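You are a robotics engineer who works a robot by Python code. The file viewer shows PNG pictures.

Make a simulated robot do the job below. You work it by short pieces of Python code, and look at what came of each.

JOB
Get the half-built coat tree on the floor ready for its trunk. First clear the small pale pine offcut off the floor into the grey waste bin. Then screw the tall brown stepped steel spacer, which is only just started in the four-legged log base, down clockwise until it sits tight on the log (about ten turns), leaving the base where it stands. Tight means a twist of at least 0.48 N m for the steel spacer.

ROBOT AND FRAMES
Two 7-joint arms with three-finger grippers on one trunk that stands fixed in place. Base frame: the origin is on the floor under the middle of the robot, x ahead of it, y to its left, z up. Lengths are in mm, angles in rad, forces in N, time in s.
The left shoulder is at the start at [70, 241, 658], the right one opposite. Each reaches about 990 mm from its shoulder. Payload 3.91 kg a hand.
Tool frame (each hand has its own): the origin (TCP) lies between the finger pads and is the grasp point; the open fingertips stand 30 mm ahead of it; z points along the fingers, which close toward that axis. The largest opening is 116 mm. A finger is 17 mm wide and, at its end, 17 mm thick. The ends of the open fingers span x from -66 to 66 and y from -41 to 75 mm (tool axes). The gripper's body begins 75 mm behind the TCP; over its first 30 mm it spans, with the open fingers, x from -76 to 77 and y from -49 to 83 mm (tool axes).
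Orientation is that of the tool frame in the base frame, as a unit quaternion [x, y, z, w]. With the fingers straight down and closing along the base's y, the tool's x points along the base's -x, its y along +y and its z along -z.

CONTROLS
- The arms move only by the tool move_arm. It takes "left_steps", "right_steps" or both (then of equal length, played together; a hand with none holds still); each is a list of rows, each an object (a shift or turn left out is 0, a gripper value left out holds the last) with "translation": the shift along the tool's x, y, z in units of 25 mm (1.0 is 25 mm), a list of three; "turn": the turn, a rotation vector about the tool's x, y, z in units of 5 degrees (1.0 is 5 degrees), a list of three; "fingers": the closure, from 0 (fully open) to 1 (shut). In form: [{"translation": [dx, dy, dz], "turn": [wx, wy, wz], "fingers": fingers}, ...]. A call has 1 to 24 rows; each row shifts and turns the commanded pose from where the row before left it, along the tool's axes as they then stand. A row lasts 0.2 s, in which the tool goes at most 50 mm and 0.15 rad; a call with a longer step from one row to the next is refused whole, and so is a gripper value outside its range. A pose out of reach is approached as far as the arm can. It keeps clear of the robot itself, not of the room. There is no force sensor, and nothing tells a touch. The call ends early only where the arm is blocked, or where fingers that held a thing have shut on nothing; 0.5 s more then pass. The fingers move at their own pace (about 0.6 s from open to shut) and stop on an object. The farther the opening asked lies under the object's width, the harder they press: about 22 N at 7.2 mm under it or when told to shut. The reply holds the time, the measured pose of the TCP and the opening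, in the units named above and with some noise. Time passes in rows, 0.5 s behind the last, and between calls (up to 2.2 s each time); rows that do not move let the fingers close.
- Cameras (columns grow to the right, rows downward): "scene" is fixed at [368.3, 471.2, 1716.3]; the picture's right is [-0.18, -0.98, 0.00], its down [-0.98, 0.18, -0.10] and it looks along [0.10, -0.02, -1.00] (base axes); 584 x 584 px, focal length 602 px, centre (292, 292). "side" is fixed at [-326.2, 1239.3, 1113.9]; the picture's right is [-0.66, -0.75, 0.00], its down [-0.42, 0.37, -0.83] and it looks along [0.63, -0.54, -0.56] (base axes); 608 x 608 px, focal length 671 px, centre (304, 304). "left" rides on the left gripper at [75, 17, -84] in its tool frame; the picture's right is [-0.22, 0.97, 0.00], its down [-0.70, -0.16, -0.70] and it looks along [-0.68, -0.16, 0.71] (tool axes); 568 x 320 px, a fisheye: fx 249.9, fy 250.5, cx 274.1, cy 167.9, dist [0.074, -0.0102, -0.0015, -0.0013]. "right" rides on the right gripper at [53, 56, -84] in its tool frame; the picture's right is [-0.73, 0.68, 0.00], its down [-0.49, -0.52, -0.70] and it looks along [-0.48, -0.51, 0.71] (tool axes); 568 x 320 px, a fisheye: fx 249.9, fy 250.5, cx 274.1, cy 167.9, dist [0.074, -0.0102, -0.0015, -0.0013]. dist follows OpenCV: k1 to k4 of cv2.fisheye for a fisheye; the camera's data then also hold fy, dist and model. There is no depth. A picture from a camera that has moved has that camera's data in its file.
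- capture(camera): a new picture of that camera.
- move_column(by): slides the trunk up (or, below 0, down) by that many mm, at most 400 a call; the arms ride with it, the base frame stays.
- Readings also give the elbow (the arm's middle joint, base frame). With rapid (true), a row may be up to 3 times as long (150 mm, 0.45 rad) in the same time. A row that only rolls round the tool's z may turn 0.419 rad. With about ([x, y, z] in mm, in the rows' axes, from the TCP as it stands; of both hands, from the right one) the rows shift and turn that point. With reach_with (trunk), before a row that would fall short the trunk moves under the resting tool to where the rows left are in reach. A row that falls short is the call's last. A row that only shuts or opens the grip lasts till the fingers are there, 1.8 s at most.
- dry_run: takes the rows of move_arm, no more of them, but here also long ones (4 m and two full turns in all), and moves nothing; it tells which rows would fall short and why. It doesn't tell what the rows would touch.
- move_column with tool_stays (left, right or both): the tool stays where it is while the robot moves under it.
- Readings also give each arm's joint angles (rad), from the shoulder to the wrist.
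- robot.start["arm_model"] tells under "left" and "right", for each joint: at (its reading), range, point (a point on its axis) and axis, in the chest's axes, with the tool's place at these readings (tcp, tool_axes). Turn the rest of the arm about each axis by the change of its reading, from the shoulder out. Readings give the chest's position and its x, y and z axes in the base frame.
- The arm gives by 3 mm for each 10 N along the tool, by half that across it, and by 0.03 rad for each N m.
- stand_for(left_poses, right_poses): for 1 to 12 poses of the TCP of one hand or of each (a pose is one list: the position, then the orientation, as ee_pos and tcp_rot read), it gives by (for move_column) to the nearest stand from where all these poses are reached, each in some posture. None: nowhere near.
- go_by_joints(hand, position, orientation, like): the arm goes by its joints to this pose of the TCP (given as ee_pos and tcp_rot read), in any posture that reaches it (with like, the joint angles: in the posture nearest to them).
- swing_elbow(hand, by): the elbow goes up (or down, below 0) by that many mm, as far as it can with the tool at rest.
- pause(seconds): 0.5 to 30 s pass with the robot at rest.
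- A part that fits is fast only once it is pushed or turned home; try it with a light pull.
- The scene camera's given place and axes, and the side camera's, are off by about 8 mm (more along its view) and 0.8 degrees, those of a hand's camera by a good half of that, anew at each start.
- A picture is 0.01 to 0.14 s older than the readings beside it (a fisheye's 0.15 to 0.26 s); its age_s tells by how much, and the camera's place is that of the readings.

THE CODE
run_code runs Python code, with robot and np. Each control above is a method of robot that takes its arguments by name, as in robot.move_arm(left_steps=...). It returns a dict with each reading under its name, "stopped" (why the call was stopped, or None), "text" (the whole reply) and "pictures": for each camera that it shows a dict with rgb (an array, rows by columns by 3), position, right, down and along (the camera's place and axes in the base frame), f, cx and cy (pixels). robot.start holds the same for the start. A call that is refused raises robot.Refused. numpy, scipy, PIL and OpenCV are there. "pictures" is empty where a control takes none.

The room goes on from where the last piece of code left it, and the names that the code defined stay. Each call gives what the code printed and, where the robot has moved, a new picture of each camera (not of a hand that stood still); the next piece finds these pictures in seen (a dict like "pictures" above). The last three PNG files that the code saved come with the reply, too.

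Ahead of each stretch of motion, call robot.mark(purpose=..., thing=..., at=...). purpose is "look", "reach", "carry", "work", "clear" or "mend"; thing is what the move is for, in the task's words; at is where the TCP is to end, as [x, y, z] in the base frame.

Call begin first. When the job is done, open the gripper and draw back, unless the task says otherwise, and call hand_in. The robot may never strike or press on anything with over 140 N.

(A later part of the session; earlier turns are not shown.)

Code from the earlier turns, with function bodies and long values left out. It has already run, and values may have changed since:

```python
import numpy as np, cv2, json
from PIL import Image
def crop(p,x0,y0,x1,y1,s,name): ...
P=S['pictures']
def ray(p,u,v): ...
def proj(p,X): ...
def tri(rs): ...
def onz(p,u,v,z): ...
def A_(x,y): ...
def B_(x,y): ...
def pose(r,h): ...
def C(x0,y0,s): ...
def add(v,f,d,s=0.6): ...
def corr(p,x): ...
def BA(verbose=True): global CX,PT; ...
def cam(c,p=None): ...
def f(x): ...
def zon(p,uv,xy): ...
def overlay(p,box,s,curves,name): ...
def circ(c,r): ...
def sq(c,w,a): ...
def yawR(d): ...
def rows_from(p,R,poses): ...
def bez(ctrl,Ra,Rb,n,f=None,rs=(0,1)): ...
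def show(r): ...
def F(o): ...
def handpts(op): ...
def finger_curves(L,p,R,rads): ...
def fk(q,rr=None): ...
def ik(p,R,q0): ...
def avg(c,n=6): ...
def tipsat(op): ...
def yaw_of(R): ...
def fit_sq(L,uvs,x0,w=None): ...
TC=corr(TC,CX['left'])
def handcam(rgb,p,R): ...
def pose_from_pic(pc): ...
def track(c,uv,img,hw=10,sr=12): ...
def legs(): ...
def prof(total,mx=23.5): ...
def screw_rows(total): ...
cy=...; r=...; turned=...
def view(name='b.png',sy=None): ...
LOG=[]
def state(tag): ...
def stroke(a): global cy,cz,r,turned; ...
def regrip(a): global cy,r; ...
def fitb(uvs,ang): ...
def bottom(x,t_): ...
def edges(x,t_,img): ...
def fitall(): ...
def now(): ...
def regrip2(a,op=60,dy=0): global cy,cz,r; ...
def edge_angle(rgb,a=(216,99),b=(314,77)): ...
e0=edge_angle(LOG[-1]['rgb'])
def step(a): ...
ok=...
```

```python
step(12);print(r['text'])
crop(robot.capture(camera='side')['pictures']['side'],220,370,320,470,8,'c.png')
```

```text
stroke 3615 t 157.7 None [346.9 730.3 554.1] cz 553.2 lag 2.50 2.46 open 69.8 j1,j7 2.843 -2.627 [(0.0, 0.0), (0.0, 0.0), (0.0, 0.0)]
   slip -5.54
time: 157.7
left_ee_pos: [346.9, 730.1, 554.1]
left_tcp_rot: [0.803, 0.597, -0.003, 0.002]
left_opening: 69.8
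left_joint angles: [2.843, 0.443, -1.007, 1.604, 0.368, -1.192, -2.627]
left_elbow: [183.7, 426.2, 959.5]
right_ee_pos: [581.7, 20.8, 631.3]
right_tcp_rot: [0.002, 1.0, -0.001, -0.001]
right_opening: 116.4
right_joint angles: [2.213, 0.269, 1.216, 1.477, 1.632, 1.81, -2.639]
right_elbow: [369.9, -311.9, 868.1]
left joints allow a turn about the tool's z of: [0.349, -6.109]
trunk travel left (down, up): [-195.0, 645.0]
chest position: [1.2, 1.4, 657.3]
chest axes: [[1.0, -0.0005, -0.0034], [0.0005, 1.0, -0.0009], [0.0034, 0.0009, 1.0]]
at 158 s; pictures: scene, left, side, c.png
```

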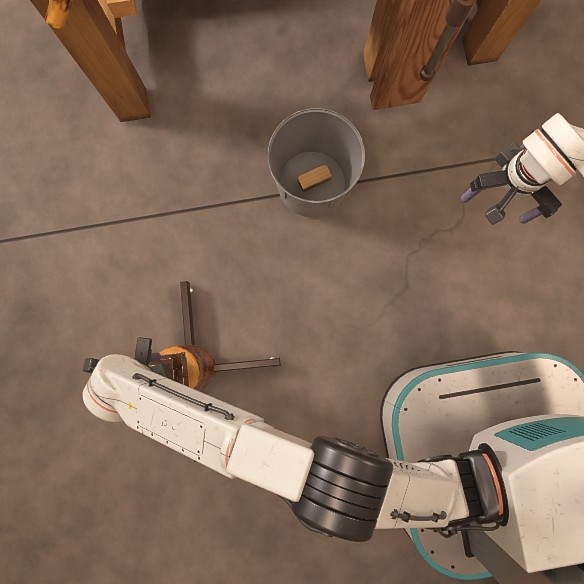

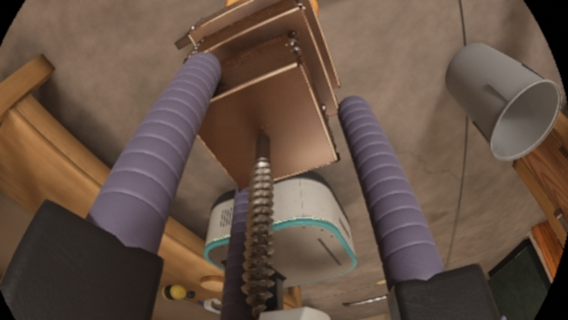

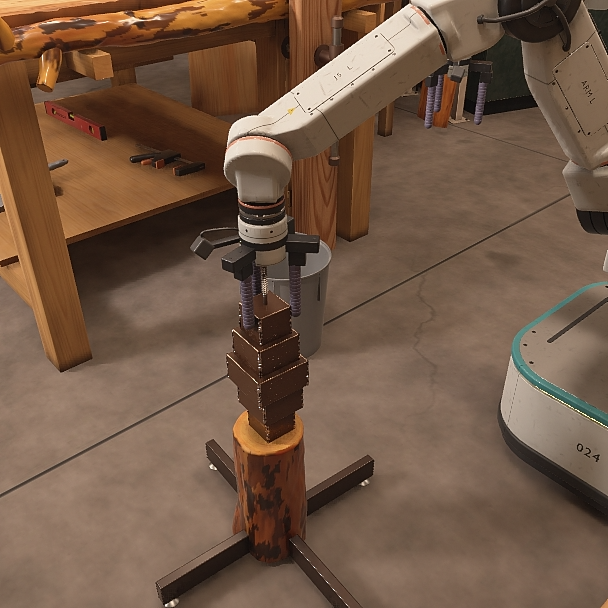

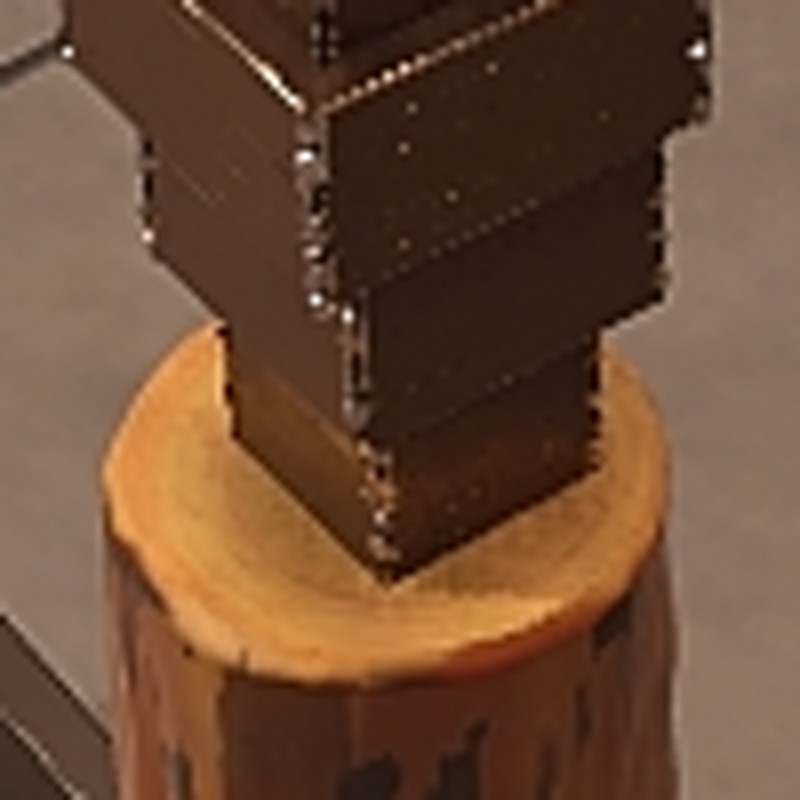

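```python
before=robot.capture(camera='side')['pictures']['side']['rgb']
p,R=now();E=np.array([395,620,725.])
robot.mark(purpose='clear',thing='steel spacer',at=E.tolist())
R=yawR(cy)
path=bez([p,p+[0,0,120],p+[0,0,180],E],R,R,9)
for q in path: print(q[0])
rows=[{'fingers':0}]+rows_from(p,R,path)
t=robot.dry_run(left_steps=rows)['text'];print(t)
if t.startswith('every'):
    r=robot.move_arm(left_steps=rows);show(r)
    after=robot.capture(camera='side')['pictures']['side']['rgb'];sn=robot.capture(camera='scene')['pictures']['scene']['rgb']
    print(legs(),'bin',track('scene',(272,140),sn),track('scene',(358,135),sn))
    Image.fromarray(np.hstack([cv2.resize(np.ascontiguousarray(a[230:470,215:325]),None,fx=4,fy=4,interpolation=cv2.INTER_CUBIC) for a in(P['side']['rgb'],before,after)])).save('a.png')
```

```text
len 255 max step 36.4
[346.9 730.2 566.2]
[346.9 730.1 590.4]
[347.4 728.9 626.8]
[349.4 724.5 662.8]
[354.9 711.8 696.2]
[366.2 685.8 718.1]
[380.5 653.3 725.4]
[390.2 631.1 725.7]
[395. 620. 725.]
every row is in reach
162.8 None [391.4, 624.0, 726.1] [0.815, 0.58, 0.001, 0.003] 116.2 [2.834, 0.047, -1.044, 1.588, 0.742, -1.627, -2.501] [197.8, 284.8, 1004.1] [1.2, 1.8, 657.0]
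[(0.0, 0.0), (0.0, 0.0), (0.0, 0.0)] bin (0.0, 0.0) (0.0, 0.0)
at 163 s; pictures: scene, left, side, a.png
```

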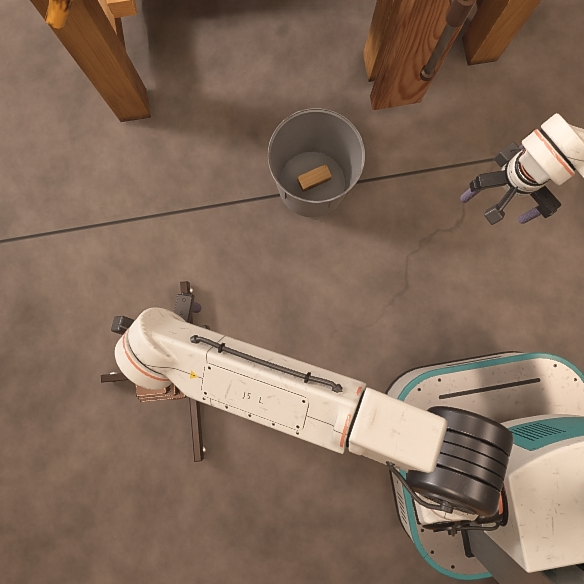

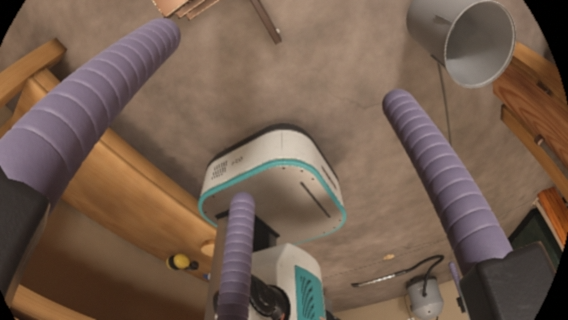

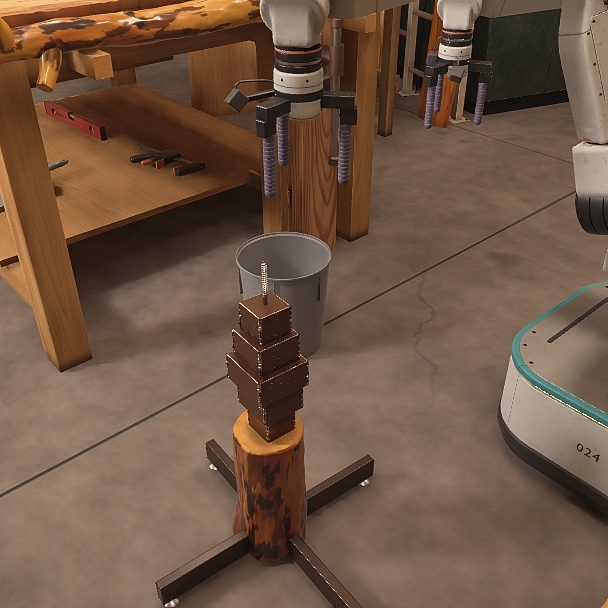

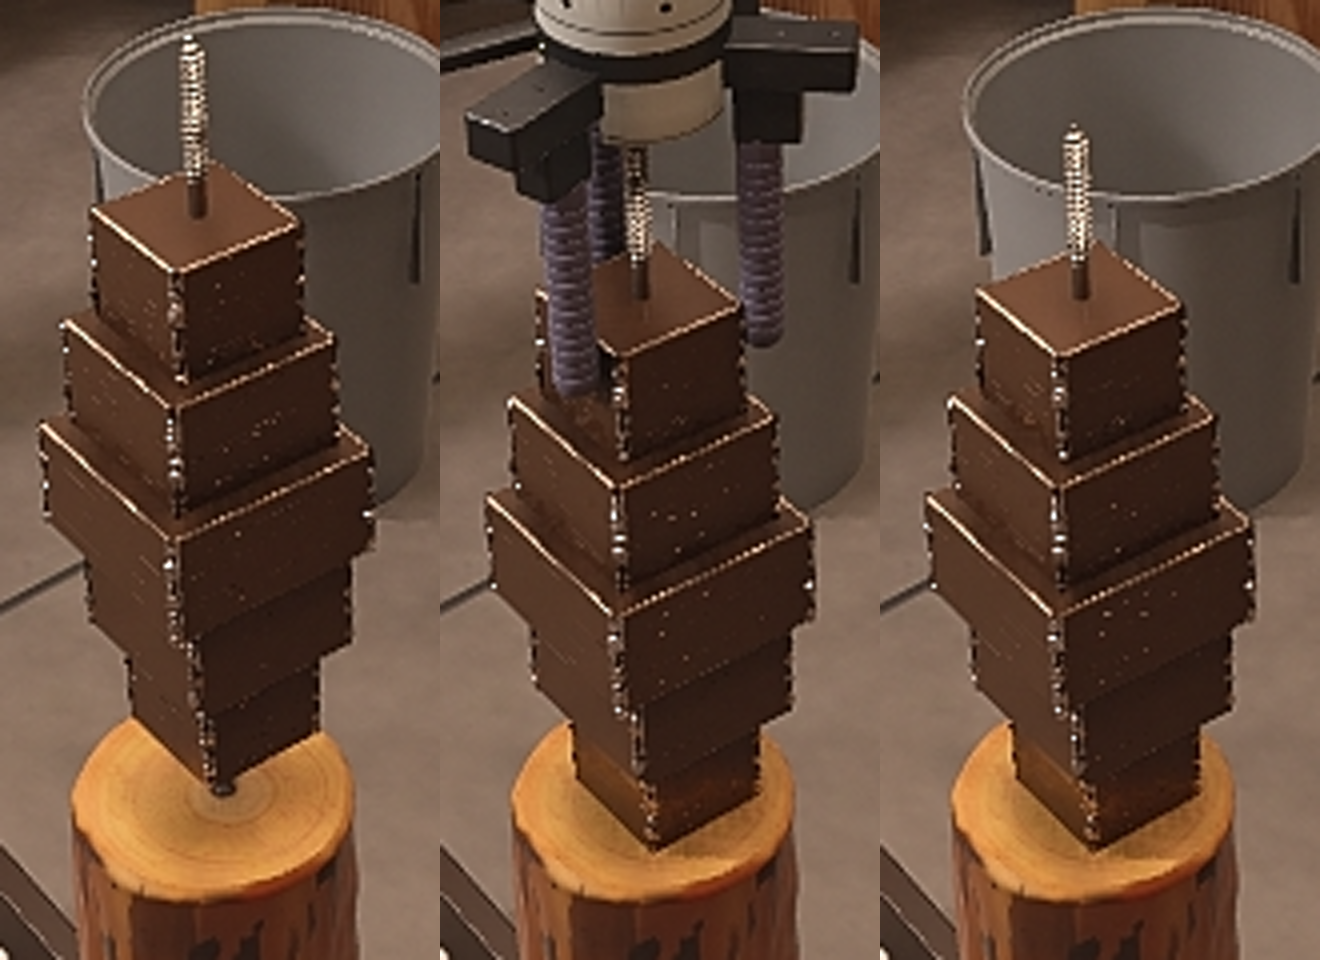

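Request:
hand_in()

```text
Handed in.
```

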